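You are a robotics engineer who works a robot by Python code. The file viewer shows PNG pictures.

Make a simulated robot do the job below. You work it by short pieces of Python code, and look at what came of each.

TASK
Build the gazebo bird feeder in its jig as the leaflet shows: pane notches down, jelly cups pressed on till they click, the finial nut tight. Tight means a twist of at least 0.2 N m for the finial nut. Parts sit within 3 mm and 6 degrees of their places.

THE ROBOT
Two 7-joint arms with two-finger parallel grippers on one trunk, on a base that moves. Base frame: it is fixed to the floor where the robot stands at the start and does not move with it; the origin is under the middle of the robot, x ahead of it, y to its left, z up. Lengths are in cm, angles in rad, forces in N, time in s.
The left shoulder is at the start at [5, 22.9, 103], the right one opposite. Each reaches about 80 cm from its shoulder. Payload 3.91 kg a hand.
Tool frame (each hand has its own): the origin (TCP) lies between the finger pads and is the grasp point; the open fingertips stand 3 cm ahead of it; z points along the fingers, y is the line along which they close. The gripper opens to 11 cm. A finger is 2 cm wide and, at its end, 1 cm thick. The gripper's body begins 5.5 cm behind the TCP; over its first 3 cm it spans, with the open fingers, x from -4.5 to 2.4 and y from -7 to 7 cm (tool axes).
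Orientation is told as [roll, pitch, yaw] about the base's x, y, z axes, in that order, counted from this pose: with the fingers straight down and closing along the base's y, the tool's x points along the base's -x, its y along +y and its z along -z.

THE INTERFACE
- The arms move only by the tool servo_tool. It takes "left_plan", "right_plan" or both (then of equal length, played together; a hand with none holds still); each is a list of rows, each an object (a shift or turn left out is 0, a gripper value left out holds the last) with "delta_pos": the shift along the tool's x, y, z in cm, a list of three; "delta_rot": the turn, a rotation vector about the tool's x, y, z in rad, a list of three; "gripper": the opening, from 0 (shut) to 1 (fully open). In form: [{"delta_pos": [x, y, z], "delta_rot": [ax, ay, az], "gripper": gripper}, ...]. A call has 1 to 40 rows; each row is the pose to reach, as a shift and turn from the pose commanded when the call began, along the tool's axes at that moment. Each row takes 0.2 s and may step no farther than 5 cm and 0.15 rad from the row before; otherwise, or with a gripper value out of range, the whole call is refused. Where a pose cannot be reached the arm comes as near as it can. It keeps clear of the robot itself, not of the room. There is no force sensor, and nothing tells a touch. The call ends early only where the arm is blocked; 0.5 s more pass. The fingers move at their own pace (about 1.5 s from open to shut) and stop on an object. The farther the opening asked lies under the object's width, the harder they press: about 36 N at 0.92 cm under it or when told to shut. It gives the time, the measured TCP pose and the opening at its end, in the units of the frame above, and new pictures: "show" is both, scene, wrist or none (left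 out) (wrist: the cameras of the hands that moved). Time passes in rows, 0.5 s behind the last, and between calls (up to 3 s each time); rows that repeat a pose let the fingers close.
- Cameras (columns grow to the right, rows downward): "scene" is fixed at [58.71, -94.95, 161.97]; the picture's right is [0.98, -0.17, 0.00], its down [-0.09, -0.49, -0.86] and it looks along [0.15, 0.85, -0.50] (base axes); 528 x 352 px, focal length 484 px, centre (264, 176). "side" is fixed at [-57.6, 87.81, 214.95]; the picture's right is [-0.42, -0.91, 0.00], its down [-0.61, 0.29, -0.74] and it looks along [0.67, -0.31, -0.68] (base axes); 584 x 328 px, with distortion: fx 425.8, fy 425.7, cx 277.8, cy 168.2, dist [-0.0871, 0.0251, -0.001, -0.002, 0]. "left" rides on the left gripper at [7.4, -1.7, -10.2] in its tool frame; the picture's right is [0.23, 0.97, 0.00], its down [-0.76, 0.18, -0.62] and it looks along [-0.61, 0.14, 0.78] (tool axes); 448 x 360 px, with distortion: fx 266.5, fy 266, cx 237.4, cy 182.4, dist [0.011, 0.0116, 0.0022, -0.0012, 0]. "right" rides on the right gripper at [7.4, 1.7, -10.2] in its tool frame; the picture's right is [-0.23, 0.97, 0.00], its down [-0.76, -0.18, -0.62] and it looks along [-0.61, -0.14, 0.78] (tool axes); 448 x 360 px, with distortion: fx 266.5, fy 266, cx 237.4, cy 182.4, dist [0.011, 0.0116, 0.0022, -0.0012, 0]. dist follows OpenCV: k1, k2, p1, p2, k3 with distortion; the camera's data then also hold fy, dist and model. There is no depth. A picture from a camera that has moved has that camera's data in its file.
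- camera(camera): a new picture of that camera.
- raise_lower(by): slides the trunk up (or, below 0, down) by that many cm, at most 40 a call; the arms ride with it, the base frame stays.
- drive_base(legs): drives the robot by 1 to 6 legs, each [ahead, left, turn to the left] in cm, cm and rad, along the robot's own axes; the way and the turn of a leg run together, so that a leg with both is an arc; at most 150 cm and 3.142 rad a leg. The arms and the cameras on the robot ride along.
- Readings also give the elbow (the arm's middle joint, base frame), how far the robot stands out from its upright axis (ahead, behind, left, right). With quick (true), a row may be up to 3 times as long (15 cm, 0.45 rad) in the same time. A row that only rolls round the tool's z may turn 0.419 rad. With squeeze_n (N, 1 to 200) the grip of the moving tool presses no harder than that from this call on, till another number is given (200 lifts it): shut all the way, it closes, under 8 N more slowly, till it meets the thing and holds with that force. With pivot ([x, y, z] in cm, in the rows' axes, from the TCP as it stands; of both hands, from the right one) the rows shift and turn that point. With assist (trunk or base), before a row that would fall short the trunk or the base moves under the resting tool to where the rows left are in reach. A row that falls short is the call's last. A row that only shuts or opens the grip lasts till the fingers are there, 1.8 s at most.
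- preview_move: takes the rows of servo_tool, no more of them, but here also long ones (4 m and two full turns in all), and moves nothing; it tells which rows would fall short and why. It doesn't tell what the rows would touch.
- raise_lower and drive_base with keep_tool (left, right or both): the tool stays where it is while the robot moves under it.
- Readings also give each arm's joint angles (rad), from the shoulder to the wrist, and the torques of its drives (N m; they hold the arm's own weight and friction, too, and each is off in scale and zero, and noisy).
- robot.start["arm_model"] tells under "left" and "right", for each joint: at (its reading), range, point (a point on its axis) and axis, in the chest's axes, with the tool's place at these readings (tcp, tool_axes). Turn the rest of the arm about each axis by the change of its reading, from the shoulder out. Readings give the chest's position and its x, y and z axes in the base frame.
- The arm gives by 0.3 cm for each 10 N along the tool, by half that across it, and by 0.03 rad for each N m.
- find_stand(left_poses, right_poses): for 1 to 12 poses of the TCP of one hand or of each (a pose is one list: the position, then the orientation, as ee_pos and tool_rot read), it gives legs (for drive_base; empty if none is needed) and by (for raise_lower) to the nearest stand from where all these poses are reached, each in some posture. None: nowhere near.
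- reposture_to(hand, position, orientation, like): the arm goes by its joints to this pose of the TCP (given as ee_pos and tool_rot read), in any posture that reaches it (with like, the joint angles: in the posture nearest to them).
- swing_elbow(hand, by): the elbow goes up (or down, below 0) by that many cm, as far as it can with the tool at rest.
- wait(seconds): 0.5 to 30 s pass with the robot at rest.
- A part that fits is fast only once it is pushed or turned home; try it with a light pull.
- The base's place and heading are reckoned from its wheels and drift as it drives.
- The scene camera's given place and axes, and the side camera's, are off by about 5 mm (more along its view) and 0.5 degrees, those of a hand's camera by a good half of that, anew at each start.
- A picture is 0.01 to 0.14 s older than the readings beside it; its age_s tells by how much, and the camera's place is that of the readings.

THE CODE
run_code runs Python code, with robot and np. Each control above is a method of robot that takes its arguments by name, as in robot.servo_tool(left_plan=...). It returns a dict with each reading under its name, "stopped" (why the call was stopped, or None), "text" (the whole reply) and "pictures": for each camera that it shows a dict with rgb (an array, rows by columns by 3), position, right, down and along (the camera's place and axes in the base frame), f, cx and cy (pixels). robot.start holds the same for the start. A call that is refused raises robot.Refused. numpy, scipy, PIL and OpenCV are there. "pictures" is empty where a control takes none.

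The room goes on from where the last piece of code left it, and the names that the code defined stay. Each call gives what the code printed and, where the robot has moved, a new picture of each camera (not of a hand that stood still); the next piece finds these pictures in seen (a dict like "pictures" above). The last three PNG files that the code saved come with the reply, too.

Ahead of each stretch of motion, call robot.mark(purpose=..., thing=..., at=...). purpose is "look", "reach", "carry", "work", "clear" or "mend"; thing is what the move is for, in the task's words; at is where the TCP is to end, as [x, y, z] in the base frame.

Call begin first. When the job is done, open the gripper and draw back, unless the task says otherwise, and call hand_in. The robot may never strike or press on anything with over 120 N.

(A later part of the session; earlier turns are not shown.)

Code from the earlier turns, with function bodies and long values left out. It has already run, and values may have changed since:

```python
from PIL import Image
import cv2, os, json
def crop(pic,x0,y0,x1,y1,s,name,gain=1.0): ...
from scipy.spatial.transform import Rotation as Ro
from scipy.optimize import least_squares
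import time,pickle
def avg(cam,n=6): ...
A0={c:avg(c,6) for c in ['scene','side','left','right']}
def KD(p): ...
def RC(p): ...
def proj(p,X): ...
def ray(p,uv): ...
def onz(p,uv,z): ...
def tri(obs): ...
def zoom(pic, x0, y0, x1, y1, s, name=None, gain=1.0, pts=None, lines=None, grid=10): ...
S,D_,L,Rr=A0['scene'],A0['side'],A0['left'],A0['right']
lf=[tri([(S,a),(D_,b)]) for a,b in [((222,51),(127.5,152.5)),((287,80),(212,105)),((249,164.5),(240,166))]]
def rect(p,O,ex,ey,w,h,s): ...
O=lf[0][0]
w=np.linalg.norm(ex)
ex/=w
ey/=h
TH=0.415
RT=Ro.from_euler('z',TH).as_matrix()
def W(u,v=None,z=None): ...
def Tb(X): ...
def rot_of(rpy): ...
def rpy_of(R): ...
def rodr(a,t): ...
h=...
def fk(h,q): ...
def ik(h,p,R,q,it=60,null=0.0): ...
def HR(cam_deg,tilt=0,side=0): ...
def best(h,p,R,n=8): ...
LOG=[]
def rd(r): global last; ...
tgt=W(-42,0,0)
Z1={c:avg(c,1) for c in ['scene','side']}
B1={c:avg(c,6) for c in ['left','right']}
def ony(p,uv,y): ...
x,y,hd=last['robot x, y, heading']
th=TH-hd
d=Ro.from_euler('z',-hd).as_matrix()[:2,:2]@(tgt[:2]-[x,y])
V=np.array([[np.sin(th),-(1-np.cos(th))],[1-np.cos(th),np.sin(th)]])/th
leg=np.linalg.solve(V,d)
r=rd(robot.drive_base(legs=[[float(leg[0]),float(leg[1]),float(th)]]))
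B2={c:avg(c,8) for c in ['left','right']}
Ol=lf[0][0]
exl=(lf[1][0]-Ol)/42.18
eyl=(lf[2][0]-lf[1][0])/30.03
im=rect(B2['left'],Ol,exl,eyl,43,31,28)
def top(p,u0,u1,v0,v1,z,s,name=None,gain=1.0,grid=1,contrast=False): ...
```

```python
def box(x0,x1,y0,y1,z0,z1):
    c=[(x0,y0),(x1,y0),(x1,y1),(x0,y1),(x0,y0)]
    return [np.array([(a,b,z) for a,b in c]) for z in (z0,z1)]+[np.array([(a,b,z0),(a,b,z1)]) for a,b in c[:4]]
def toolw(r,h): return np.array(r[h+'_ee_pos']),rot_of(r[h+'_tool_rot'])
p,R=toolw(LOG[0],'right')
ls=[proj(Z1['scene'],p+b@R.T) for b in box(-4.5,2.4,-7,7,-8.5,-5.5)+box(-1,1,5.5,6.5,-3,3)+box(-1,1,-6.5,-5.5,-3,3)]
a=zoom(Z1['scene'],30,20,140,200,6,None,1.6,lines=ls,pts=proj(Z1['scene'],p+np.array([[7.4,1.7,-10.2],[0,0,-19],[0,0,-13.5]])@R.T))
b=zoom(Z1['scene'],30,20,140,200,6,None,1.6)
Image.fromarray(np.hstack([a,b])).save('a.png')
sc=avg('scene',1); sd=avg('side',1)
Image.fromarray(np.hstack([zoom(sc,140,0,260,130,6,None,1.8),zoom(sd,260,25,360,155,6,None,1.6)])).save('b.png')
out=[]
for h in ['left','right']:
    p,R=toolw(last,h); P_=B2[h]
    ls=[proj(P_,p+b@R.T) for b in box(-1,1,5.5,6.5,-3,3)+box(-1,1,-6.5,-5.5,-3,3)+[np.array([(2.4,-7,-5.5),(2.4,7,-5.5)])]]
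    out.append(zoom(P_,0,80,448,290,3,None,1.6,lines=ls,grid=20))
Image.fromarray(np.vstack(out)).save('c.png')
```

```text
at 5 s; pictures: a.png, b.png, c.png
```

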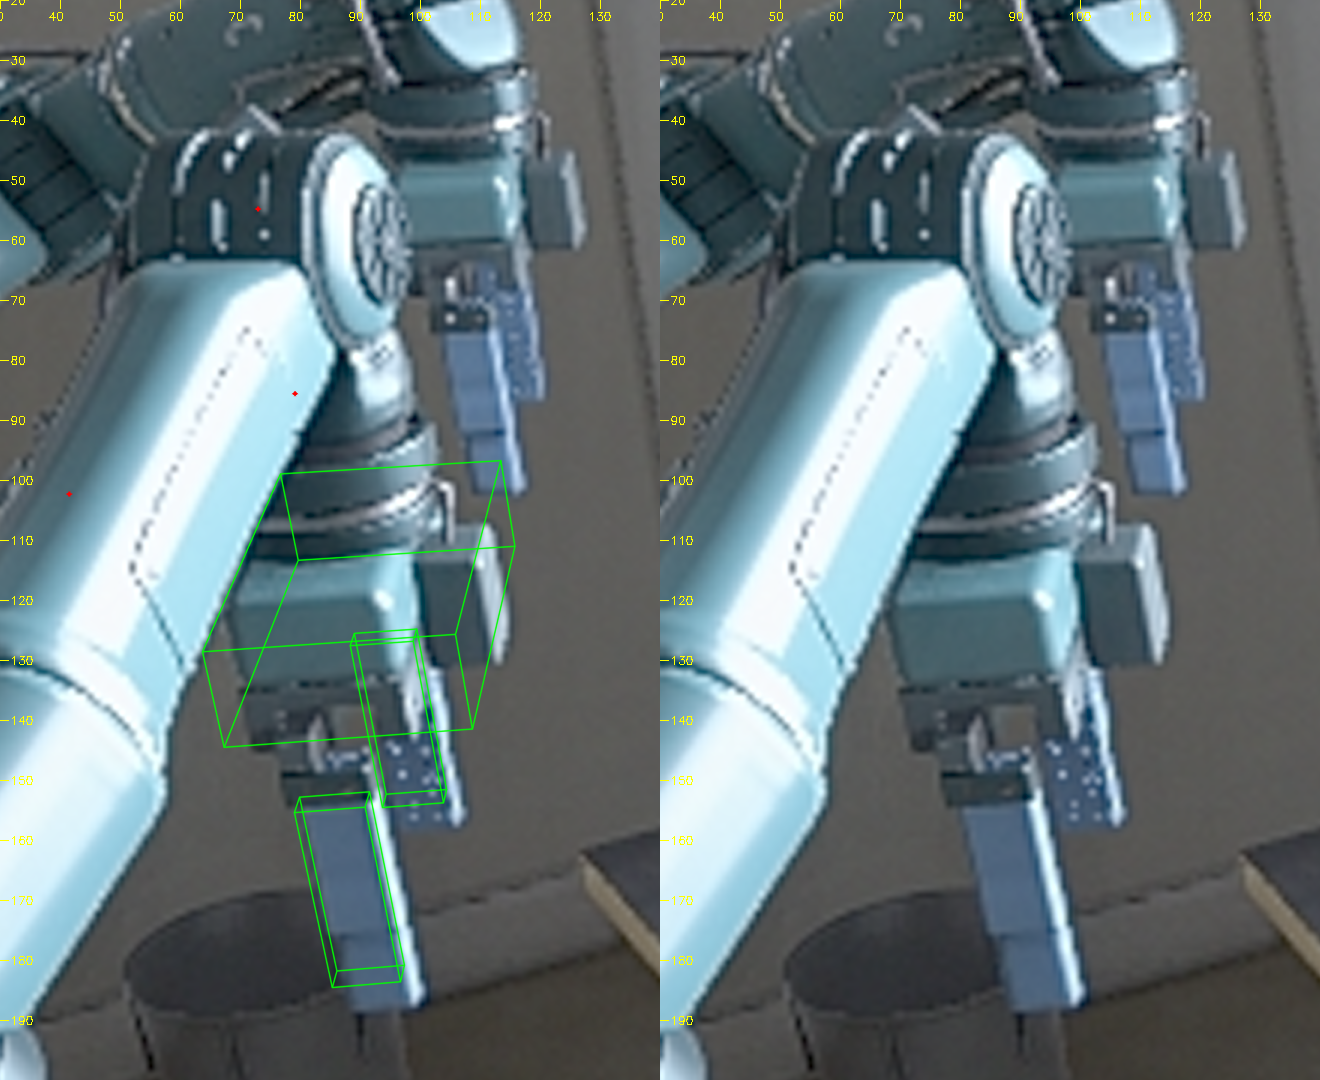

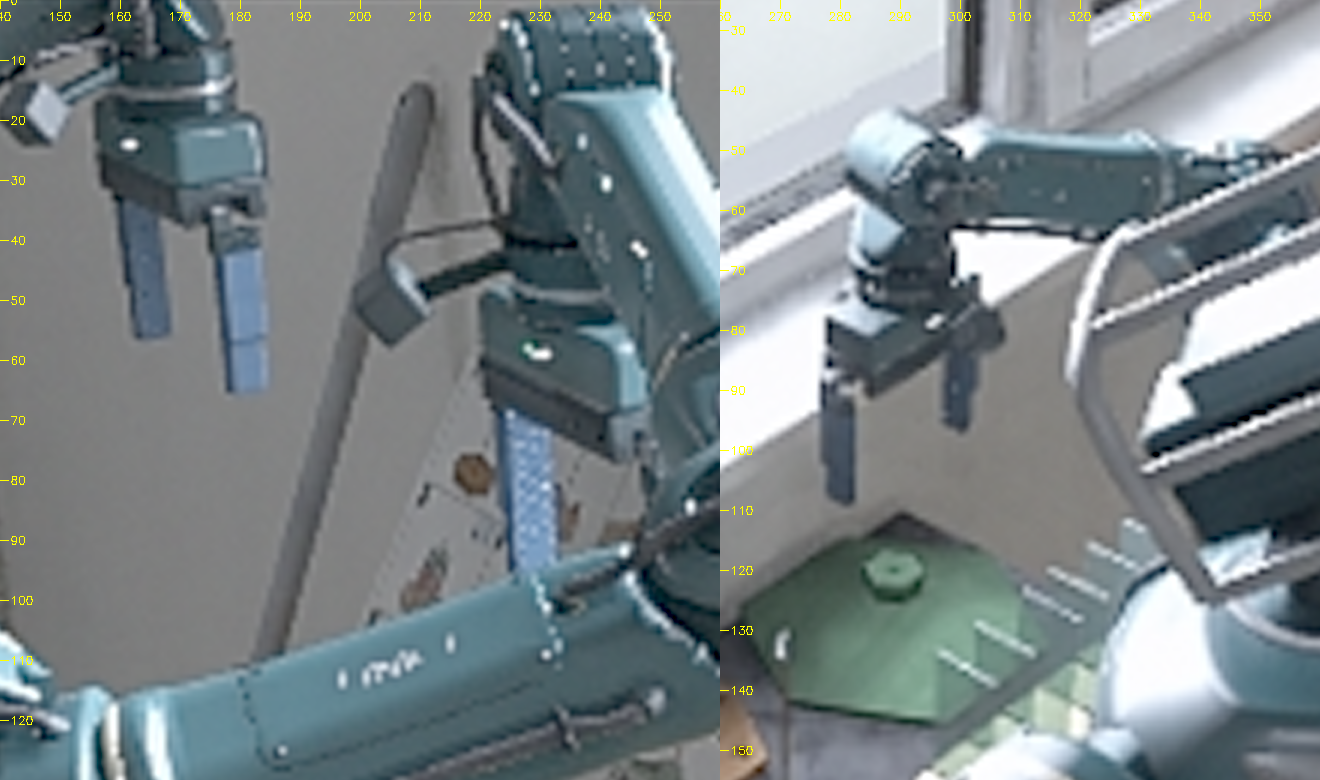

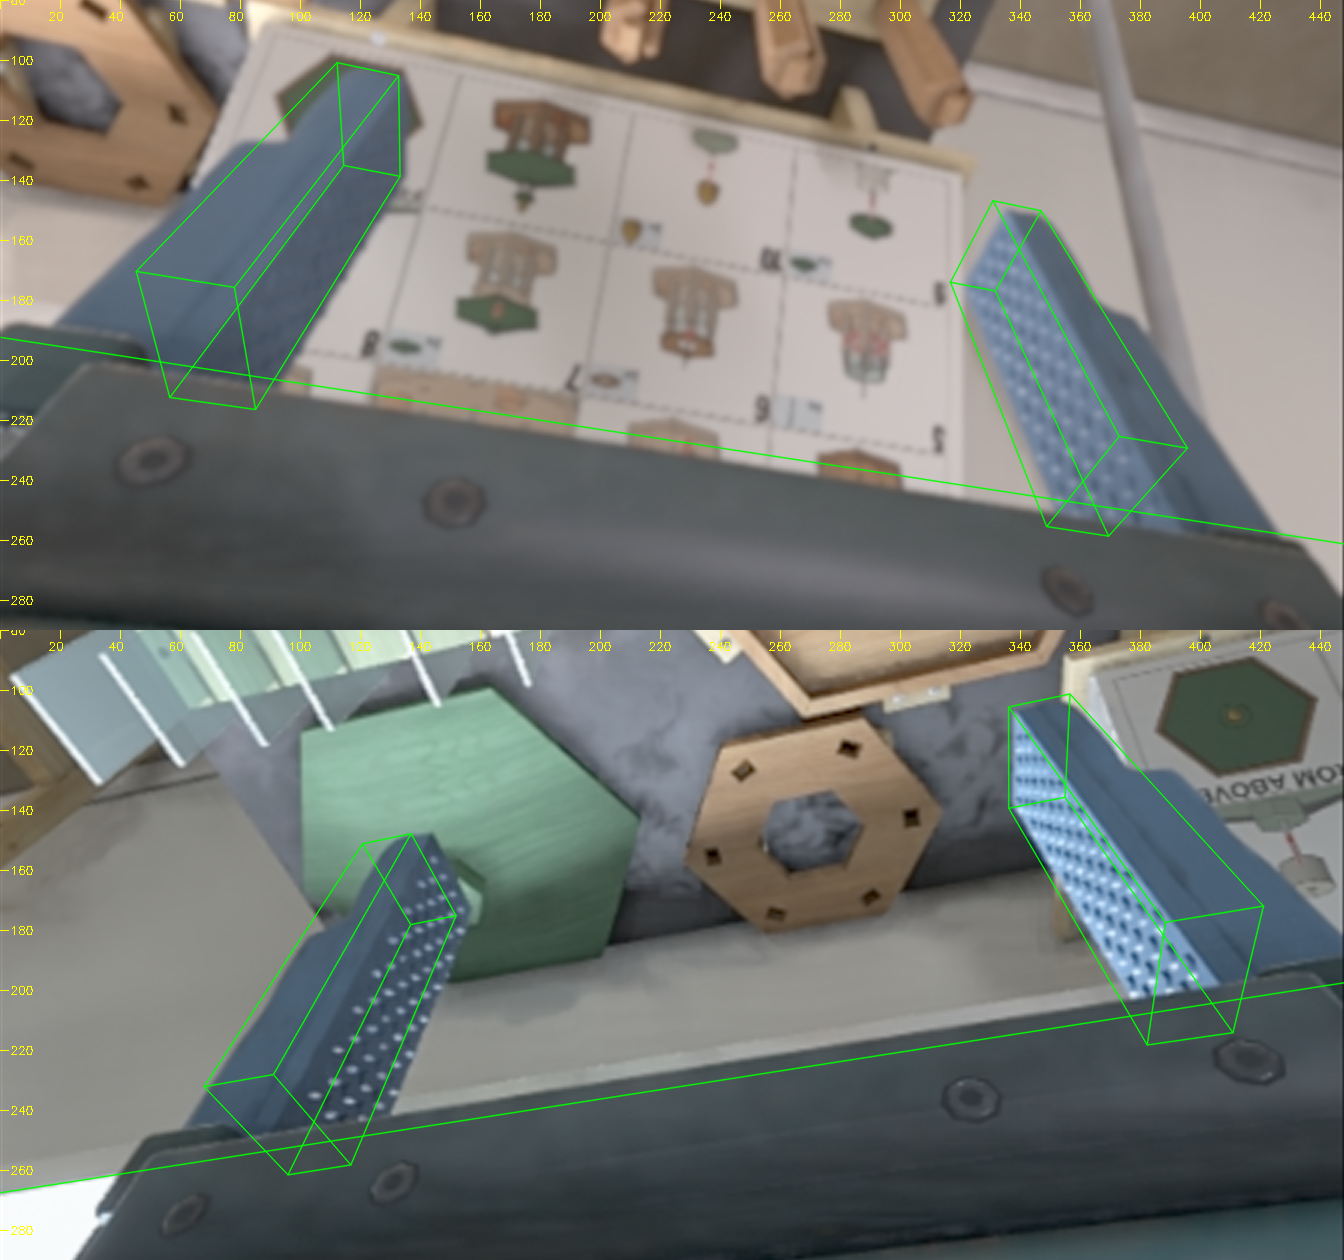

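```python
def campose(P_): return np.array(P_['position'],float),RC(P_).T   # columns right, down, along
MN={}
for h in ['left','right']:
    ts=[];Rs=[]
    for r_,X in ((robot.start,A0),(LOG[0],B1),(LOG[1],B2)):
        p,R=toolw(r_,h); c_,Rc=campose(X[h]); ts.append(R.T@(c_-p)); Rs.append(R.T@Rc)
    print(h,np.array(ts)); Rm=Ro.from_matrix(Rs).mean().as_matrix(); print(np.round(Rm.T,4).tolist(),[np.round((Ro.from_matrix(x@Rm.T)).as_rotvec()*1e3,1) for x in Rs])
    MN[h]=(np.array([7.4,-1.7 if h=='left' else 1.7,-10.2]),Rm)
def toolcam(h):
    q={k:B2[h][k] for k in ('f','fy','cx','cy','dist')}; q['position']=MN[h][0]; q['right'],q['down'],q['along']=MN[h][1].T; return q
print(onz(toolcam('left'),[(28,201),(435,262),(0,188),(48,191)],-5.5),onz(toolcam('right'),[(55,252),(433,195)],-5.5))
ims=[]
for X in (B1,B2):
    ims.append(np.hstack([zoom(X['left'],110,95,150,150,8,None,1.5),zoom(X['left'],312,138,352,193,8,None,1.5),zoom(X['right'],126,138,166,193,8,None,1.5),zoom(X['right'],328,95,368,150,8,None,1.5)]))
Image.fromarray(np.vstack(ims)).save('a.png')
```

```text
left [[  7.48  -1.66 -10.22]
 [  7.45  -1.79 -10.37]
 [  7.51  -1.53 -10.2 ]]
[[0.2279, 0.9737, -0.0007], [-0.7615, 0.1778, -0.6233], [-0.6068, 0.1425, 0.782]] [array([ 1.9,  0.5, -1.2]), array([-0.6,  0.3, -1. ]), array([-1.3, -0.8,  2.2])]
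right [[  7.55   1.47 -10.08]
 [  7.3    1.63 -10.21]
 [  7.41   1.85 -10.05]]
[[-0.2269, 0.9739, 0.0005], [-0.7612, -0.177, -0.6239], [-0.6075, -0.1419, 0.7815]] [array([-0.5,  1.6,  1.1]), array([ 0. , -0.7, -1.6]), array([ 0.5, -0.8,  0.5])]
[[ 2.1  -5.51 -5.5 ]
 [ 2.18  5.45 -5.5 ]
 [ 2.4  -6.   -5.5 ]
 [ 2.53 -5.   -5.5 ]] [[ 2.48 -4.71 -5.5 ]
 [ 2.36  5.19 -5.5 ]]
at 5 s; pictures: a.png
```

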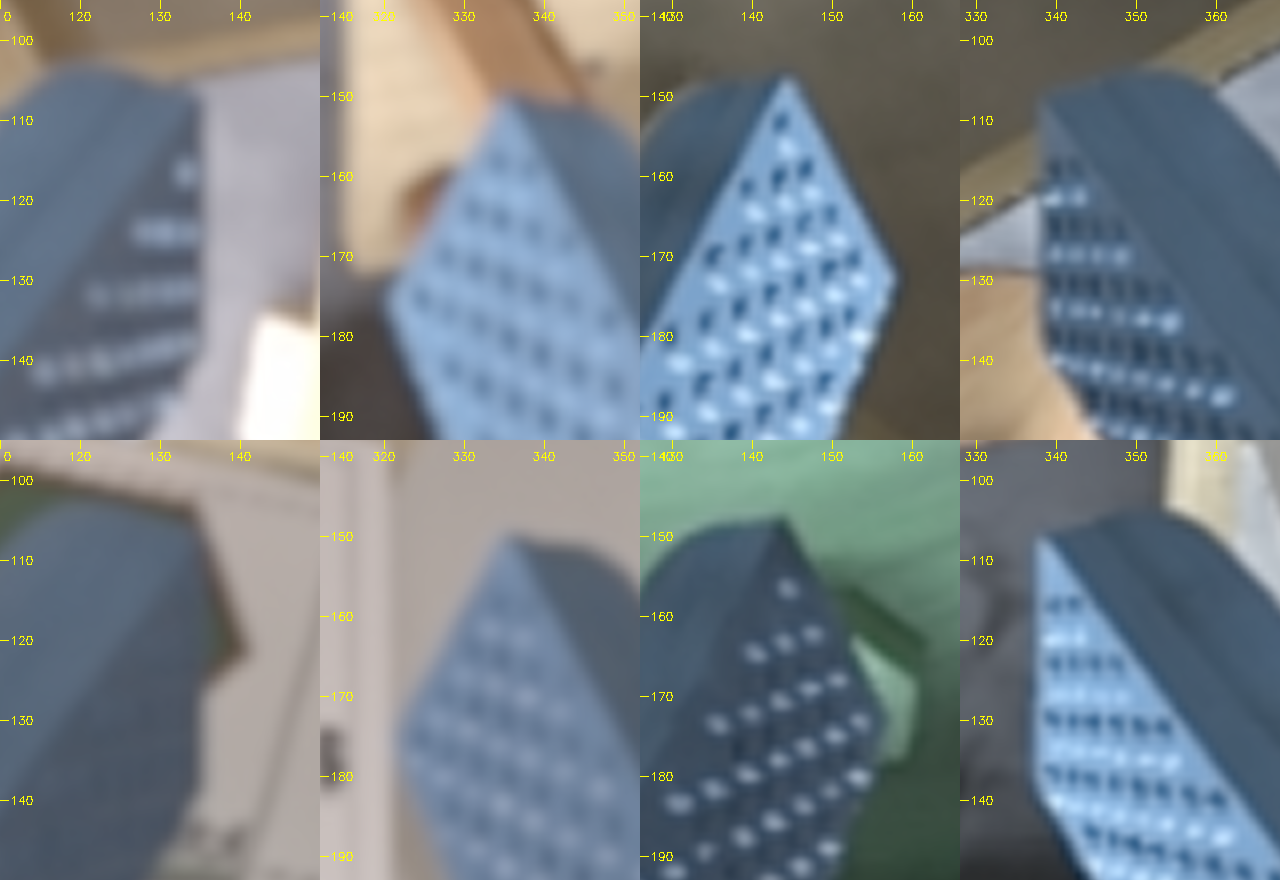

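```python
src=r'''
def gray(P_): return P_.get('f32',P_['rgb']).astype(np.float32)@np.array([0.5,0.35,0.15],np.float32)
def blob(P_,uv,r,sign=-1,chan=None,sat=0.6):
    g=gray(P_) if chan is None else P_.get('f32',P_['rgb']).astype(np.float32)@np.array(chan,np.float32)
    uv=np.array(uv,float); H,Wd=g.shape; yy,xx=np.mgrid[0:H,0:Wd]
    for it in range(5):
        d=np.hypot(xx-uv[0],yy-uv[1]); ring=(d>r)&(d<r+2.0); ins=d<=r
        if ring.sum()<6 or ins.sum()<4: return None
        A=np.c_[np.ones(ring.sum()),xx[ring]-uv[0],yy[ring]-uv[1]]; co=np.linalg.lstsq(A,g[ring],rcond=None)[0]
        df=sign*(g[ins]-(co[0]+co[1]*(xx[ins]-uv[0])+co[2]*(yy[ins]-uv[1])))
        if df.max()<=0: return None
        w=np.clip((df/df.max()-0.15)/(sat-0.15),0,1)
        uv=np.array([(w*xx[ins]).sum(),(w*yy[ins]).sum()])/w.sum()
    return uv
VIEWS={}; OBS={}; PTS={}
HE={'left':np.zeros(6),'right':np.zeros(6)}; FX={'scene':np.zeros(6),'side':np.zeros(6)}; PRE=np.zeros(3)
def addview(name,P_,cam,r_=None,pre=False,extra=None):
    v=dict(pic=P_,cam=cam,pre=pre,d=np.zeros(6),name=name)
    if cam in HE:
        c_,Rc=campose(P_); R1=Rc@MN[cam][1].T; ps=[c_-R1@MN[cam][0]]; Rs=[R1]
        if r_ is not None:
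            p,R=toolw(r_,cam); ps.append(p); Rs.append(R); v['gap']=r_[cam+'_finger_gap']
        v['p']=Tb(np.mean(ps,0)); v['R']=RT.T@Ro.from_matrix(Rs).mean().as_matrix(); v['sig']=0.1/np.sqrt(len(ps))
    VIEWS[name]=v; OBS.setdefault(name,{}); return v
def tpose(v,d=None,pre=None):
    d=v['d'] if d is None else d; pre=PRE if pre is None else pre
    p=v['p']+d[:3]; R=rv(d[3:])@v['R']
    if v['pre']:
        Q=rv(np.array([0,0,pre[2]])); p=Q@p+[pre[0],pre[1],0]; R=Q@R
    return p,R
def rv(w):
    t=np.linalg.norm(w); return np.eye(3) if t<1e-12 else rodr(w/t,t)
def vcam(v,d=None,he=None,pre=None):
    "calibrated camera in the TABLE frame"
    if isinstance(v,str): v=VIEWS[v]
    q=dict(v['pic'])
    if v['cam'] in HE:
        he=HE[v['cam']] if he is None else he; p,R=tpose(v,d,pre)
        c_=p+R@(MN[v['cam']][0]+he[:3]); Rc=R@rv(he[3:])@MN[v['cam']][1]
    else:
        he=FX[v['cam']] if he is None else he; c0,R_=campose(q); c_=Tb(c0)+he[:3]; Rc=rv(he[3:])@RT.T@R_
    q['position']=c_; q['right'],q['down'],q['along']=Rc.T; return q
def tcam(h,he=None,pic=None):
    "calibrated camera in the TOOL frame"
    he=HE[h] if he is None else he; q=dict(B2[h] if pic is None else pic); q['position']=MN[h][0]+he[:3]; q['right'],q['down'],q['along']=(rv(he[3:])@MN[h][1]).T; return q
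def RC(p): 
    R=np.array([p['right'],p['down'],p['along']],float)
    if abs(R[0]@R[1])+abs(R[2]@R[2]-1)+abs(R[0]@R[2])>1e-9:
        u,s,vt=np.linalg.svd(R); R=u@vt
    return R
TIP={'left':[(135.3,106.2),(135.2,139.3),(335.6,149),(320.5,175.3)],'right':[(144.2,147),(158,172.7),(337.5,106.3),(337.5,138.6)]}
TRAY=dict(x=np.array([0.35,1.0,77.5,0.0,7.5,9.7,0.8,29.4,0,0.,1.0,3.0]))  # cu cv z yaw rhole rpeg hpeg hrod leanu leanv fingerhalfwidth fingertipz
def traypts(x):
    o={}
    for a in range(30,360,60): t=np.radians(a)+x[3]; o['h%d'%a]=np.array([x[0]+x[4]*np.cos(t),x[1]+x[4]*np.sin(t),x[2]])
    for a in (60,180,300): t=np.radians(a)+x[3]; o['p%d'%a]=np.array([x[0]+x[5]*np.cos(t),x[1]+x[5]*np.sin(t),x[2]+x[6]])
    o['rodbase']=x[:3].copy(); o['rodtop']=x[:3]+[x[8],x[9],x[7]]; return o
def pt(n):
    t=traypts(TRAY['x']); return t[n] if n in t else PTS[n]
def ba(verbose=True):
    global PRE
    from scipy.sparse import lil_matrix
    vs=[v for v in VIEWS.values() if OBS[v['name']]]; tp=traypts(TRAY['x'])
    names=sorted({n for v in vs for n in OBS[v['name']] if n not in tp})
    for n in names:
        if n not in PTS: PTS[n]=tri([(vcam(v),OBS[v['name']][n][:2]) for v in vs if n in OBS[v['name']]])[0]
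    hv=[v for v in vs if v['cam'] in HE]; ix={'left':0,'right':6,'scene':12,'side':18}; iP=24; iT=27; iN=39; iV=iN+3*len(names)
    x0=np.r_[HE['left'],HE['right'],FX['scene'],FX['side'],PRE,TRAY['x'],np.ravel([PTS[n] for n in names]),np.ravel([v['d'] for v in hv])]
    vi={v['name']:iV+6*i for i,v in enumerate(hv)}; ni={n:iN+3*i for i,n in enumerate(names)}; P0=x0[iN:iV].copy()
    def vres(v,x,tp):
        o=OBS[v['name']]; X=np.array([tp[n] if n in tp else x[ni[n]:ni[n]+3] for n in o]); U=np.array(list(o.values()))
        k=vi.get(v['name']); q=vcam(v,None if k is None else x[k:k+6],x[ix[v['cam']]:ix[v['cam']]+6],x[iP:iP+3])
        return ((proj(q,X)-U[:,:2])/U[:,2:3]).ravel()
    def prior(x):
        out=[x[0:6]/([.3]*3+[.005]*3),x[6:12]/([.3]*3+[.005]*3),x[12:18]/([1.2]*3+[.012]*3),x[18:24]/([1.2]*3+[.012]*3),x[24:27]/[1,1,.015],x[35:37]/0.05,(x[37:39]-[1,3])/0.05,(x[iN:iV]-P0)/20]
        w,z=x[37:39]
        for h in HE: out.append(((proj(tcam(h,x[ix[h]:ix[h]+6]),[(w,-5.5,z),(-w,-5.5,z),(w,5.5,z),(-w,5.5,z)])-TIP[h])/0.6).ravel())
        for v in hv: k=vi[v['name']]; out.append(x[k:k+6]/([v['sig']]*3+[v['sig']*0.012]*3))
        return np.concatenate(out)
    x=x0.copy()
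    for it in range(6):
        blocks=[]; Js=[]; tp=traypts(x[iT:iN]); eps=1e-5
        tps=[]
        for j in range(12): y=x.copy(); y[iT+j]+=eps; tps.append(traypts(y[iT:iN]))
        for v in vs:
            r0=vres(v,x,tp); J=np.zeros((len(r0),len(x)))
            cols=list(range(ix[v['cam']],ix[v['cam']]+6))+([24,25,26] if v['pre'] else [])+list(range(iT,iT+10))+[ni[n]+j for n in OBS[v['name']] if n in ni for j in range(3)]+(list(range(vi[v['name']],vi[v['name']]+6)) if v['name'] in vi else [])
            for j in cols:
                y=x.copy(); y[j]+=eps; J[:,j]=(vres(v,y,tps[j-iT] if iT<=j<iN else tp)-r0)/eps
            w=1/np.sqrt(1+(r0/2.5)**2) if it>1 else np.ones(len(r0)); blocks.append(r0*w); Js.append(J*w[:,None])
        r0=prior(x); J=np.zeros((len(r0),len(x)))
        for j in range(len(x)): y=x.copy(); y[j]+=eps; J[:,j]=(prior(y)-r0)/eps
        Jf=np.vstack(Js+[J]); rf=np.concatenate(blocks+[r0]); Hs=Jf.T@Jf+1e-6*np.eye(len(x)); x=x-np.linalg.solve(Hs,Jf.T@rf)
    sd=np.sqrt(np.diag(np.linalg.inv(Hs)))
    HE['left'],HE['right'],FX['scene'],FX['side'],PRE,TRAY['x']=x[:6],x[6:12],x[12:18],x[18:24],x[24:27],x[27:39]
    for n in names: PTS[n]=x[ni[n]:ni[n]+3]; PSD[n]=sd[ni[n]:ni[n]+3]
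    for v in hv: v['d']=x[vi[v['name']]:vi[v['name']]+6]
    tp=traypts(TRAY['x']); f=lambda a:np.round(np.r_[a[:3],a[3:]*1e3],2)
    if verbose:
        print('rms',np.sqrt(np.mean(rf**2)).round(2))
        for k in ix: print(k,f(x[ix[k]:ix[k]+6]),'+-',f(sd[ix[k]:ix[k]+6]))
        print('pre',np.round(PRE,3).tolist()); print('tray',np.round(TRAY['x'],3).tolist(),'\n  +-',np.round(sd[27:39],3).tolist())
        for v in vs:
            r0=vres(v,x,tp).reshape(-1,2); bad={n:np.round(e*OBS[v['name']][n][2],1).tolist() for n,e in zip(OBS[v['name']],r0) if np.abs(e).max()>2.5}
            if bad: print(v['name'],bad)
PSD={}
def ob(vn,n,uv,s=0.4):
    if uv is not None: OBS[vn][n]=np.array([uv[0],uv[1],s],float)
def show(vn,x0=0,y0=0,x1=448,y1=260,s=3,name='a.png',gain=1.2,lines=None,pts=None,grid=20):
    q=vcam(vn); P_=[o[:2] for o in OBS[vn].values()] if pts is None else (proj(q,pts) if len(pts) else None)
    return zoom(q,x0,y0,x1,y1,s,name,gain,pts=P_,lines=None if lines is None else [proj(q,l) for l in lines],grid=grid)
def topv(vn,u0,u1,v0,v1,z,s,name=None,gain=1.0,grid=1,contrast=False,lines=None):
    im=rect(vcam(vn),np.array([u1,v1,z]),np.array([0,-1,0]),np.array([-1,0,0]),v1-v0,u1-u0,s)
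    if contrast:
        lo,hi=np.percentile(im,[1,99.5]); im=np.clip((im-lo)/(hi-lo)*255,0,255)
    im=(255*(im/255)**(1/gain)).astype(np.uint8).copy()
    if grid:
        for v in np.arange(np.ceil(v0/grid)*grid,v1,grid):
            X=int(round((v1-v)*s)); cv2.line(im,(X,0),(X,8),(255,255,0),1); cv2.putText(im,'%g'%v,(X-8,20),0,0.38,(255,255,0),1)
        for u in np.arange(np.ceil(u0/grid)*grid,u1,grid):
            Y=int(round((u1-u)*s)); cv2.line(im,(0,Y),(8,Y),(255,255,0),1); cv2.putText(im,'%g'%u,(10,Y+4),0,0.38,(255,255,0),1)
    for l in (lines or []):
        cv2.polylines(im,[np.round(np.c_[(v1-l[:,1])*s,(u1-l[:,0])*s]*16).astype(np.int32)],False,(0,255,0),1,cv2.LINE_AA,4)
    if name: Image.fromarray(im).save(name)
    return im
def auto(vn,names,s=0.35,maxd=4):
    q=vcam(vn)
    for n in names:
        X=pt(n); uv=proj(q,X)[0]; k=q['f']/((X-q['position'])@q['along']); ob_=np.linalg.norm(X-q['position'])*k/q['f']
        rad=(1.0 if n[0] in 'hg' else 0.62)*k*ob_+1.2
        b=blob(q,uv,rad,1,(0,0,1),0.9) if n[0]=='p' else blob(q,uv,rad)
        if b is not None and np.linalg.norm(b-uv)<maxd: ob(vn,n,b,s*(2 if n[0]=='p' else 1))
        else: print('miss',vn,n,uv,b)
'''
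exec(src)
addview('S',S,'scene'); addview('D',D_,'side'); addview('L0',A0['left'],'left',robot.start,True)
addview('L1',B1['left'],'left',LOG[0],True); addview('R1',B1['right'],'right',LOG[0],True)
addview('L2',B2['left'],'left',LOG[1]); addview('R2',B2['right'],'right',LOG[1])
def obs_(vn,d,r,sign=-1,s=0.35,**k):
    for n,uv in d.items(): ob(vn,n,blob(VIEWS[vn]['pic'],uv,r,sign,**k) if r else uv,s)
obs_('S',dict(h150=(207,207.4),h90=(219.3,196),h30=(242,195),h330=(254.4,205.5),h270=(243,217.6),h210=(218.5,218.7),g150=(283.3,195),g90=(292.4,184.4),g30=(315,183.3),g330=(329.2,193.2),g270=(321,204.8),g210=(297.4,205.7)),3.2,s=0.3)
obs_('S',dict(rodtop=(226.8,121.3),rodbase=(230.6,206.2),p180=(203,215),cupola=(177.8,181.2),cone=(239.8,246.6),cap=(268.8,276.3),roof=(354.5,224.3),k1=(267.6,236),k2=(327.6,289.8)),0,s=0.5)
obs_('D',dict(h150=(276.5,192.4),h90=(260.2,189.9),h30=(255.5,178.6),h330=(266.6,170.4),g150=(253,158),g90=(237.7,155.8),g30=(234,146.5),g330=(245.6,139.3),g270=(259,141),g210=(263.6,150.2)),2.5,s=0.4)
del OBS['D']['h150']
obs_('D',dict(rodtop=(270.3,130.5),rodbase=(271.4,181.3),p60=(250.7,184.6),p300=(276,165.3),cupola=(250,215.3),cone=(322.2,158.6),cap=(331,152.5),roof=(289,119.7)),0,s=0.6)
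obs_('L0',dict(h210=(168.7,186.5),h150=(209.7,180.8),h90=(237,204.6),h270=(161.3,214.3)),5.5); obs_('L0',dict(cupola=(316.5,163)),3.5)
obs_('L1',dict(h210=(182.7,142),h150=(215.2,136.6),h90=(237,158.4),h270=(175.7,167.3),h30=(227,181.8),h330=(198,185.7),g210=(176.6,220),g150=(203,216.6)),4); obs_('L1',dict(cupola=(298.6,119.8)),3)
obs_('R2',dict(h270=(256,32.5),h330=(282.6,66),h30=(323.6,56),h90=(346,8.5)),7); obs_('R2',dict(g210=(248,126.8),g150=(283,119.4),g90=(303.5,142.4),g30=(290,169),g330=(258.5,174.7),g270=(237.3,155.3)),5)
obs_('R2',dict(p60=(352.2,40.5),p300=(256,64.5)),4,1,s=0.7,chan=(0,0,1),sat=0.9); obs_('R2',dict(rodtop=(364.3,72.5)),0,s=0.6)
show('R2',0,0,448,200,3,'a.png'); show('L2',0,0,448,200,3,'b.png'); show('R1',200,40,448,240,5,'c.png')
```

```text
at 5 s; pictures: a.png, b.png, c.png
```

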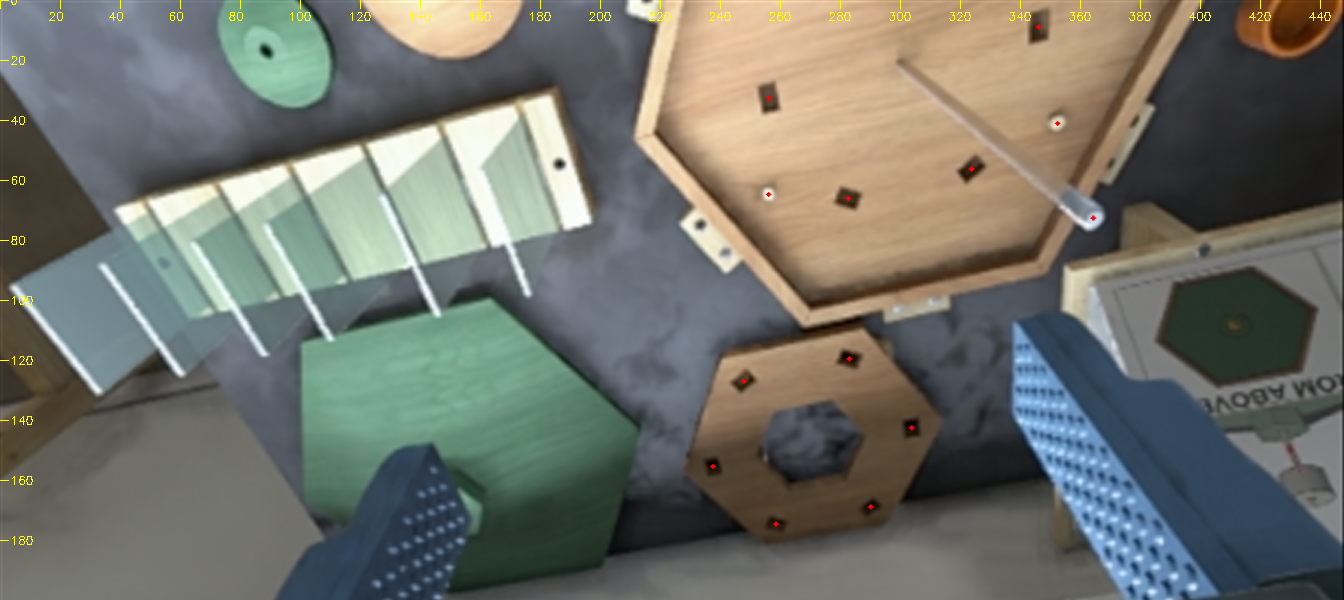

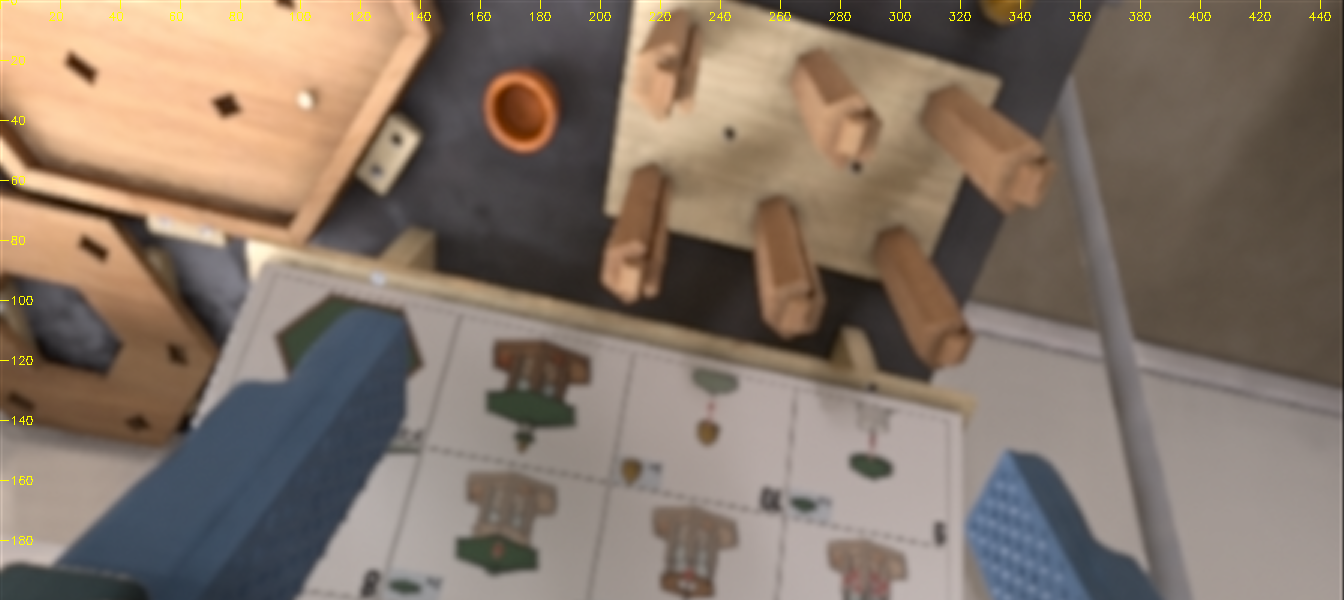

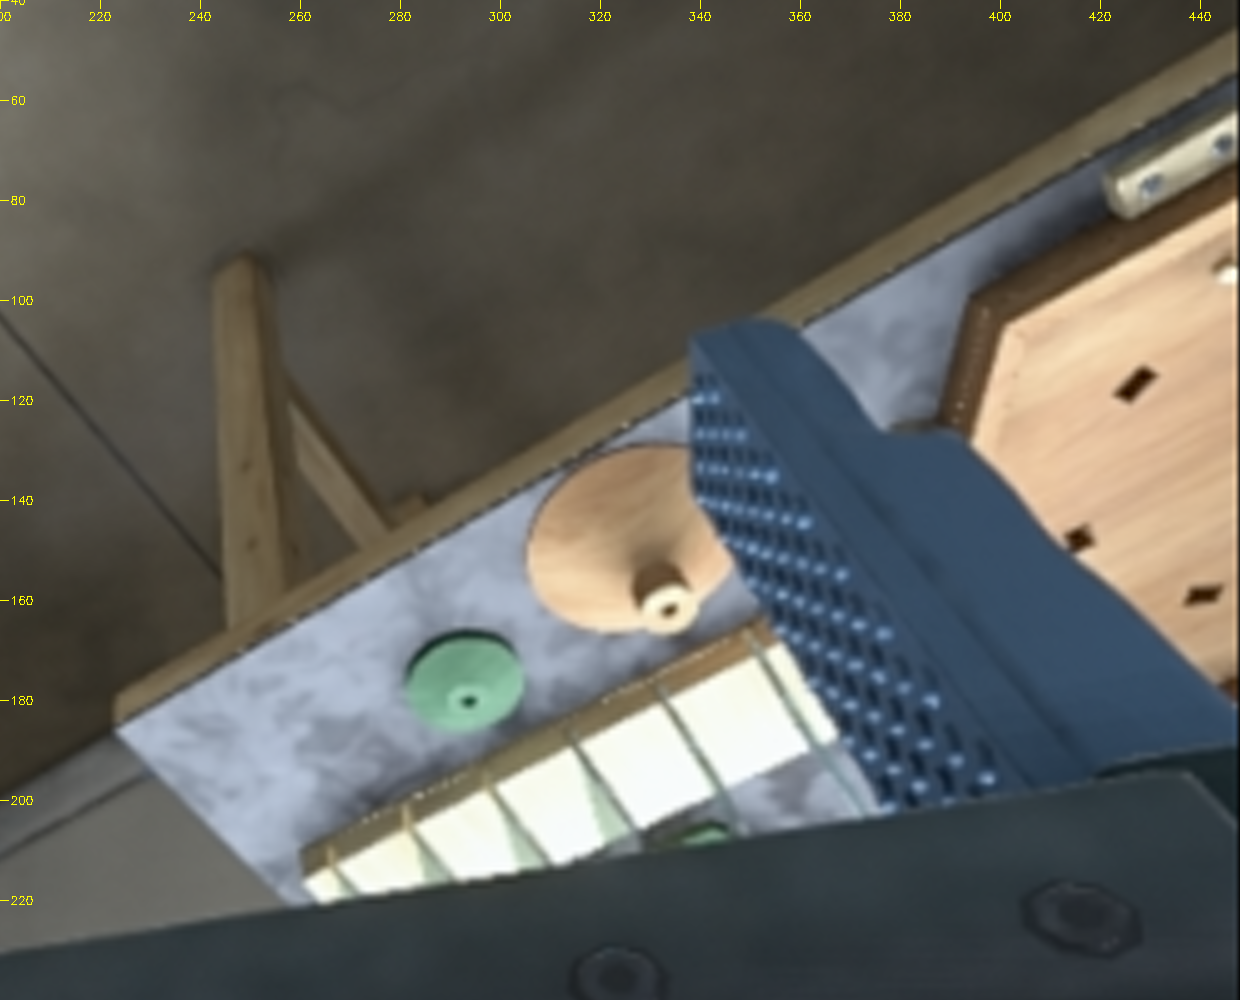

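```python
obs_('R1',dict(h210=(427.2,116.8),h330=(440.8,159)),5.5); obs_('R1',dict(cone=(333.8,161.8),cap=(293.8,180.2)),2.6)
obs_('R2',dict(cap=(88.7,16.6),k1=(186.5,54.6),k2=(54.7,87.6)),3.8)
obs_('L2',dict(h330=(27,22.3),h30=(75.6,35),g150=(31,82.6),g90=(59.3,118)),7.5); obs_('L2',dict(g30=(46,140.8)),5)
obs_('L2',dict(p60=(101.8,33)),4.5,1,s=0.7,chan=(0,0,1),sat=0.9)
obs_('L2',dict(r1=(243.2,44.3)),3.5); obs_('S',dict(r1=(188,165)),0,s=0.7); obs_('L1',dict(r1=(346.5,146.5)),0,s=1.0)
obs_('L2',dict(sh1=(126,93)),0,s=0.5); obs_('R2',dict(sh1=(401.2,83.3)),0,s=0.5); obs_('L1',dict(sh1=(273,211.3)),0,s=0.5)
obs_('L2',dict(lf=(207,0)),0); del OBS['L2']['lf']
obs_('R2',dict(lf=(411.4,108.3)),0,s=0.5); obs_('L1',dict(lf=(276,232.3)),0,s=0.5); obs_('S',dict(lf=(244.2,145.3)),0,s=0.5); obs_('D',dict(lf=(225.5,163.7)),0,s=0.5)
obs_('L2',dict(j1=(132.3,46.5),j2=(125.6,56.6)),0,s=0.5); obs_('R2',dict(j1=(378.3,40.5),j2=(370.3,54.3)),0,s=0.7)
t=time.time(); ba(); print(time.time()-t)
for n in PTS: print(n,PTS[n],PSD[n])
```

```text
rms 0.34
left [ 0.02 -0.01  0.22  1.1  -1.04 -2.03] +- [0.04 0.05 0.06 2.33 2.28 2.21]
right [ 0.2  -0.06 -0.3  -0.08  2.97 -0.75] +- [0.04 0.04 0.06 1.91 1.97 2.02]
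scene [ 0.02 -0.16  0.03  7.32  7.35 -1.08] +- [0.45 0.58 0.59 3.77 3.3  2.87]
side [ 0.21  0.2  -0.74  3.    0.74  2.5 ] +- [0.73 0.77 0.85 4.2  4.23 3.68]
pre [-0.084, 0.11, -0.001]
tray [0.022, 0.95, 77.318, -0.009, 7.526, 9.828, 0.745, 29.209, 0.009, 0.013, 0.978, 3.001] 
  +- [0.099, 0.095, 0.205, 0.003, 0.032, 0.068, 0.129, 0.178, 0.046, 0.046, 0.013, 0.049]
0.8619067668914795
cap [ -8.73 -33.15  77.87] [0.12 0.16 0.23]
cone [-10.95 -22.73  81.67] [0.17 0.14 0.26]
cupola [-7.8  23.03 78.51] [0.16 0.14 0.27]
g150 [16.76 -4.24 78.26] [0.15 0.12 0.23]
g210 [ 16.69 -11.76  78.28] [0.16 0.13 0.24]
g270 [ 23.13 -15.56  78.22] [0.19 0.15 0.26]
g30 [29.82 -4.28 78.24] [0.2  0.13 0.26]
g330 [ 29.57 -11.9   78.52] [0.21 0.15 0.27]
g90 [23.29 -0.53 78.22] [0.17 0.12 0.24]
j1 [ 6.26 14.13 77.05] [0.13 0.12 0.29]
j2 [ 8.26 12.91 77.11] [0.14 0.12 0.29]
k1 [  0.26 -19.42  78.32] [0.12 0.14 0.27]
k2 [  0.02 -45.78  78.4 ] [0.14 0.23 0.25]
lf [14.22 15.05 89.13] [0.16 0.13 0.21]
r1 [ 1.28 33.56 77.38] [0.13 0.13 0.36]
roof [ 19.23 -34.18  83.33] [0.29 0.27 0.33]
sh1 [11.77 15.22 84.68] [0.13 0.1  0.21]
at 5 s; pictures: none, as the robot has not moved
```

```python
src2=r'''
from scipy.ndimage import map_coordinates,gaussian_filter
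from scipy.spatial import ConvexHull
def circ(c,r,z=None,n=48):
    t=np.linspace(0,2*np.pi,n+1); z=c[2] if z is None else z; return np.c_[c[0]+r*np.cos(t),c[1]+r*np.sin(t),np.full(n+1,z)]
def ngon(c,r,z,yaw,n=6):
    t=np.linspace(0,2*np.pi,n+1)+yaw; return np.c_[c[0]+r*np.cos(t),c[1]+r*np.sin(t),np.full(n+1,z)]
def hull2(U):
    Hh=ConvexHull(U); return U[Hh.vertices],Hh.equations
def edges_along(q,Pn,Nn,w,chan=None,pol=0,sig=0.7):
    im=q.get('f32',q['rgb']).astype(np.float32)
    im=im if chan is None else (chan(im) if callable(chan) else im@np.array(chan,np.float32))[...,None]
    ss=np.arange(-w-0.5,w+0.51,0.25); XY=Pn[:,None,:]+ss[None,:,None]*Nn[:,None,:]; Tn=np.c_[-Nn[:,1],Nn[:,0]]
    prof=0
    for o in (-1,0,1):
        Z=XY+o*Tn[:,None,:]
        prof=prof+np.stack([map_coordinates(gaussian_filter(im[...,k],sig) if sig else im[...,k],[Z[...,1],Z[...,0]],order=3,mode='nearest') for k in range(im.shape[2])],-1)/3
    g=np.gradient(prof,0.25,axis=1); m=np.linalg.norm(g,axis=2) if pol==0 else np.maximum(pol*g.sum(2),0)
    k=np.argmax(m[:,1:-1]*np.exp(-0.5*(ss[1:-1]/(1.5*w))**2),1)+1; i=np.arange(len(k))
    for _ in range(3): k=np.clip(k+(m[i,np.clip(k+1,0,len(ss)-1)]>m[i,k])-(m[i,k-1]>m[i,k]).astype(int),1,len(ss)-2)
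    a,b,c=m[i,k-1],m[i,k],m[i,k+1]; ok=(b>=a)&(b>=c); off=ss[k]+0.25*np.clip(0.5*(a-c)/np.minimum(a-2*b+c,-1e-6),-1,1)
    return Pn+off[:,None]*Nn,b*ok
def occl(h,gap,U,pad=2.5):
    "True where the hand's own fingers or body hide the picture"
    q=tcam(h); m=np.zeros(len(U),bool); g=gap/2
    for s in (1,-1):
        X=np.array([(x,s*y,z) for x in (-1,1) for y,z in ((g,3),(g+1,3),(g+1.5,0),(g+1.6,-5),(g,-5))])
        _,E=hull2(proj(q,X)); m|=(U@E[:,:2].T+E[:,2]).max(1)<pad
    a,b=proj(q,[(2.3,-5,-5.5),(2.3,5,-5.5)]); m|=U[:,1]>a[1]+(U[:,0]-a[0])*(b[1]-a[1])/(b[0]-a[0])-5
    return m
def fit(items,x0,sig,ws=(4,2.5,1.5,1.5),thr=2.0,draw=None,s=6,gain=1.2,verbose=True):
    """items: dicts with q (camera), f (x -> 3D points), line (True: open segment), chan, pol, keep (U,N -> mask), hand,gap"""
    x0=np.array(x0,float); x=x0.copy(); sig=np.array(sig,float)
    for w in ws:
        for it in items:
            U=proj(it['q'],it['f'](x))
            V=U if it.get('line') else hull2(U)[0]
            if not it.get('line'): V=np.vstack([V,V[:1]])
            d=np.r_[0,np.cumsum(np.linalg.norm(np.diff(V,axis=0),axis=1))]; t=np.arange(0.75,d[-1],1.5); k=np.clip(np.searchsorted(d,t)-1,0,len(V)-2)
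            Tn=(V[k+1]-V[k])/(d[k+1]-d[k])[:,None]; Pn=V[k]+Tn*(t-d[k])[:,None]; Nn=np.c_[Tn[:,1],-Tn[:,0]]
            Hh,Wd=it['q']['rgb'].shape[:2]; m=(Pn[:,0]>2)&(Pn[:,0]<Wd-3)&(Pn[:,1]>2)&(Pn[:,1]<Hh-3)
            if it.get('keep'): m&=it['keep'](Pn,Nn)
            if it.get('hand'): m&=~occl(it['hand'],it['gap'],Pn)
            if m.sum()==0: it['Q']=np.zeros((0,2)); continue
            Q,st=edges_along(it['q'],Pn[m],Nn[m],w*it.get('w',1),it.get('chan'),it.get('pol',0)); it['Q']=Q[st>it.get('thr',thr)]
        def res1(it,y):
            if len(it['Q'])==0: return np.zeros(0)
            U=proj(it['q'],it['f'](y))
            if it.get('line'):
                Tn=np.diff(U,axis=0); Tn/=np.linalg.norm(Tn,axis=1,keepdims=True); Nn=np.c_[Tn[:,1],-Tn[:,0]]
                k=np.argmin(np.linalg.norm(it['Q'][:,None]-(U[1:]+U[:-1])[None]/2,axis=2),1); return ((it['Q']-U[k])*Nn[k]).sum(1)
            E=hull2(U)[1]; return (it['Q']@E[:,:2].T+E[:,2]).max(1)
        def res(y): return np.concatenate([res1(it,y)/it.get('s',0.7) for it in items]+[(y-x0)/sig])
        n=len(x)
        def rho(z):
            o=np.empty((3,len(z))); c=0.6; t=1+z/c; o[0]=c*np.log(t); o[1]=1/t; o[2]=-1/(c*t*t); o[0,-n:]=z[-n:]; o[1,-n:]=1; o[2,-n:]=0; return o
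        so=least_squares(res,x,loss=rho,x_scale=np.minimum(sig,0.3),max_nfev=25); x=so.x
    sd=np.sqrt(np.diag(np.linalg.pinv(so.jac.T@so.jac)))
    if verbose: print('fit',np.round(x,3).tolist(),'+-',np.round(sd,3).tolist(),'n/mad',[(len(it['Q']),round(float(np.median(np.abs(res1(it,x)))),2) if len(it['Q']) else 0) for it in items])
    if draw:
        ims=[]; qs=[]
        for it in items:
            if not any(it['q'] is q for q in qs): qs.append(it['q'])
        for q in qs:
            its=[it for it in items if it['q'] is q]; Ls=[]
            for it in its:
                U=proj(q,it['f'](x))
                if not it.get('line'): U=hull2(U)[0]; U=np.vstack([U,U[:1]])
                Ls.append(U)
            A=np.vstack(Ls); Hh,Wd=q['rgb'].shape[:2]; lo=np.maximum(A.min(0)-6,0); hi=np.minimum(A.max(0)+6,[Wd,Hh])
            if np.any(hi-lo<3): continue
            sc=min((draw[1] if isinstance(draw,tuple) else 420)/(hi-lo).max(),12)
            im=zoom(q,lo[0],lo[1],hi[0],hi[1],sc,None,gain,lines=Ls,grid=20)
            for it in its:
                for p_ in it['Q']: cv2.circle(im,(int((p_[0]-lo[0])*sc),int((p_[1]-lo[1])*sc)),1,(255,0,0),-1)
            ims.append(im)
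        Image.fromarray(tile(ims)).save(draw[0] if isinstance(draw,tuple) else draw)
    return x
def tile(ims,W_=1400):
    rows=[[]]
    for im in ims:
        if rows[-1] and sum(i.shape[1] for i in rows[-1])+im.shape[1]>W_: rows.append([])
        rows[-1].append(im)
    R_=[np.hstack([np.pad(i,((0,max(j.shape[0] for j in r)-i.shape[0]),(0,0),(0,0))) for i in r]) for r in rows]; w=max(r.shape[1] for r in R_)
    return np.vstack([np.pad(r,((0,0),(0,w-r.shape[1]),(0,0))) for r in R_])
QC={}
def I(vn,f,**k):
    v=VIEWS[vn]; q=vcam(v)
    key=(vn,tuple(q['position']),tuple(q['along'])); q=QC.setdefault(key,q); d=dict(q=q,f=f,**k)
    if v['cam'] in HE: d.setdefault('hand',v['cam']); d.setdefault('gap',v.get('gap',11))
    return d
def cyl(u,v,r,z0,z1): return np.vstack([circ((u,v),r,z0),circ((u,v),r,z1)])
OR=(1,0,-1)
'''
exec(src2)
f3=lambda x:cyl(x[0],x[1],x[6],x[7],x[8]); f1=lambda x:cyl(x[2],x[3],x[6],x[7],x[8]); f2=lambda x:cyl(x[4],x[5],x[6],x[7],x[8])
its=[I(v,f3,chan=OR,pol=-1) for v in ('L0','L1','L2','R2')]+[I(v,f,chan=OR,pol=-1) for v in ('L0','L1','S','D') for f in (f1,f2)]
CUP=fit(its,[2.9,21.5,-9.2,30.6,-9.4,39.7,1.9,75,78.2],[1]*9,draw='a.png')
fc=lambda x:cyl(x[0],x[1],x[2],x[3],x[4])
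CPL=fit([I(v,fc) for v in ('L0','L1','S','D')],[-7.8,23,2.1,75,78.5],[1]*5,draw='b.png')
```

```text
fit [2.829, 21.464, -9.448, 30.842, -9.879, 39.91, 1.879, 75.917, 78.796] +- [0.036, 0.024, 0.036, 0.029, 0.034, 0.035, 0.017, 0.064, 0.049] n/mad [(51, 0.17), (40, 0.4), (53, 0.5), (33, 0.4), (61, 0.21), (61, 0.29), (47, 0.3), (51, 0.3), (27, 0.37), (24, 0.4), (23, 0.35), (24, 0.26)]
fit [-7.77, 23.008, 2.049, 75.558, 78.534] +- [0.05, 0.026, 0.023, 0.098, 0.089] n/mad [(47, 0.07), (46, 0.08), (30, 0.18), (21, 0.26)]
at 5 s; pictures: a.png, b.png
```

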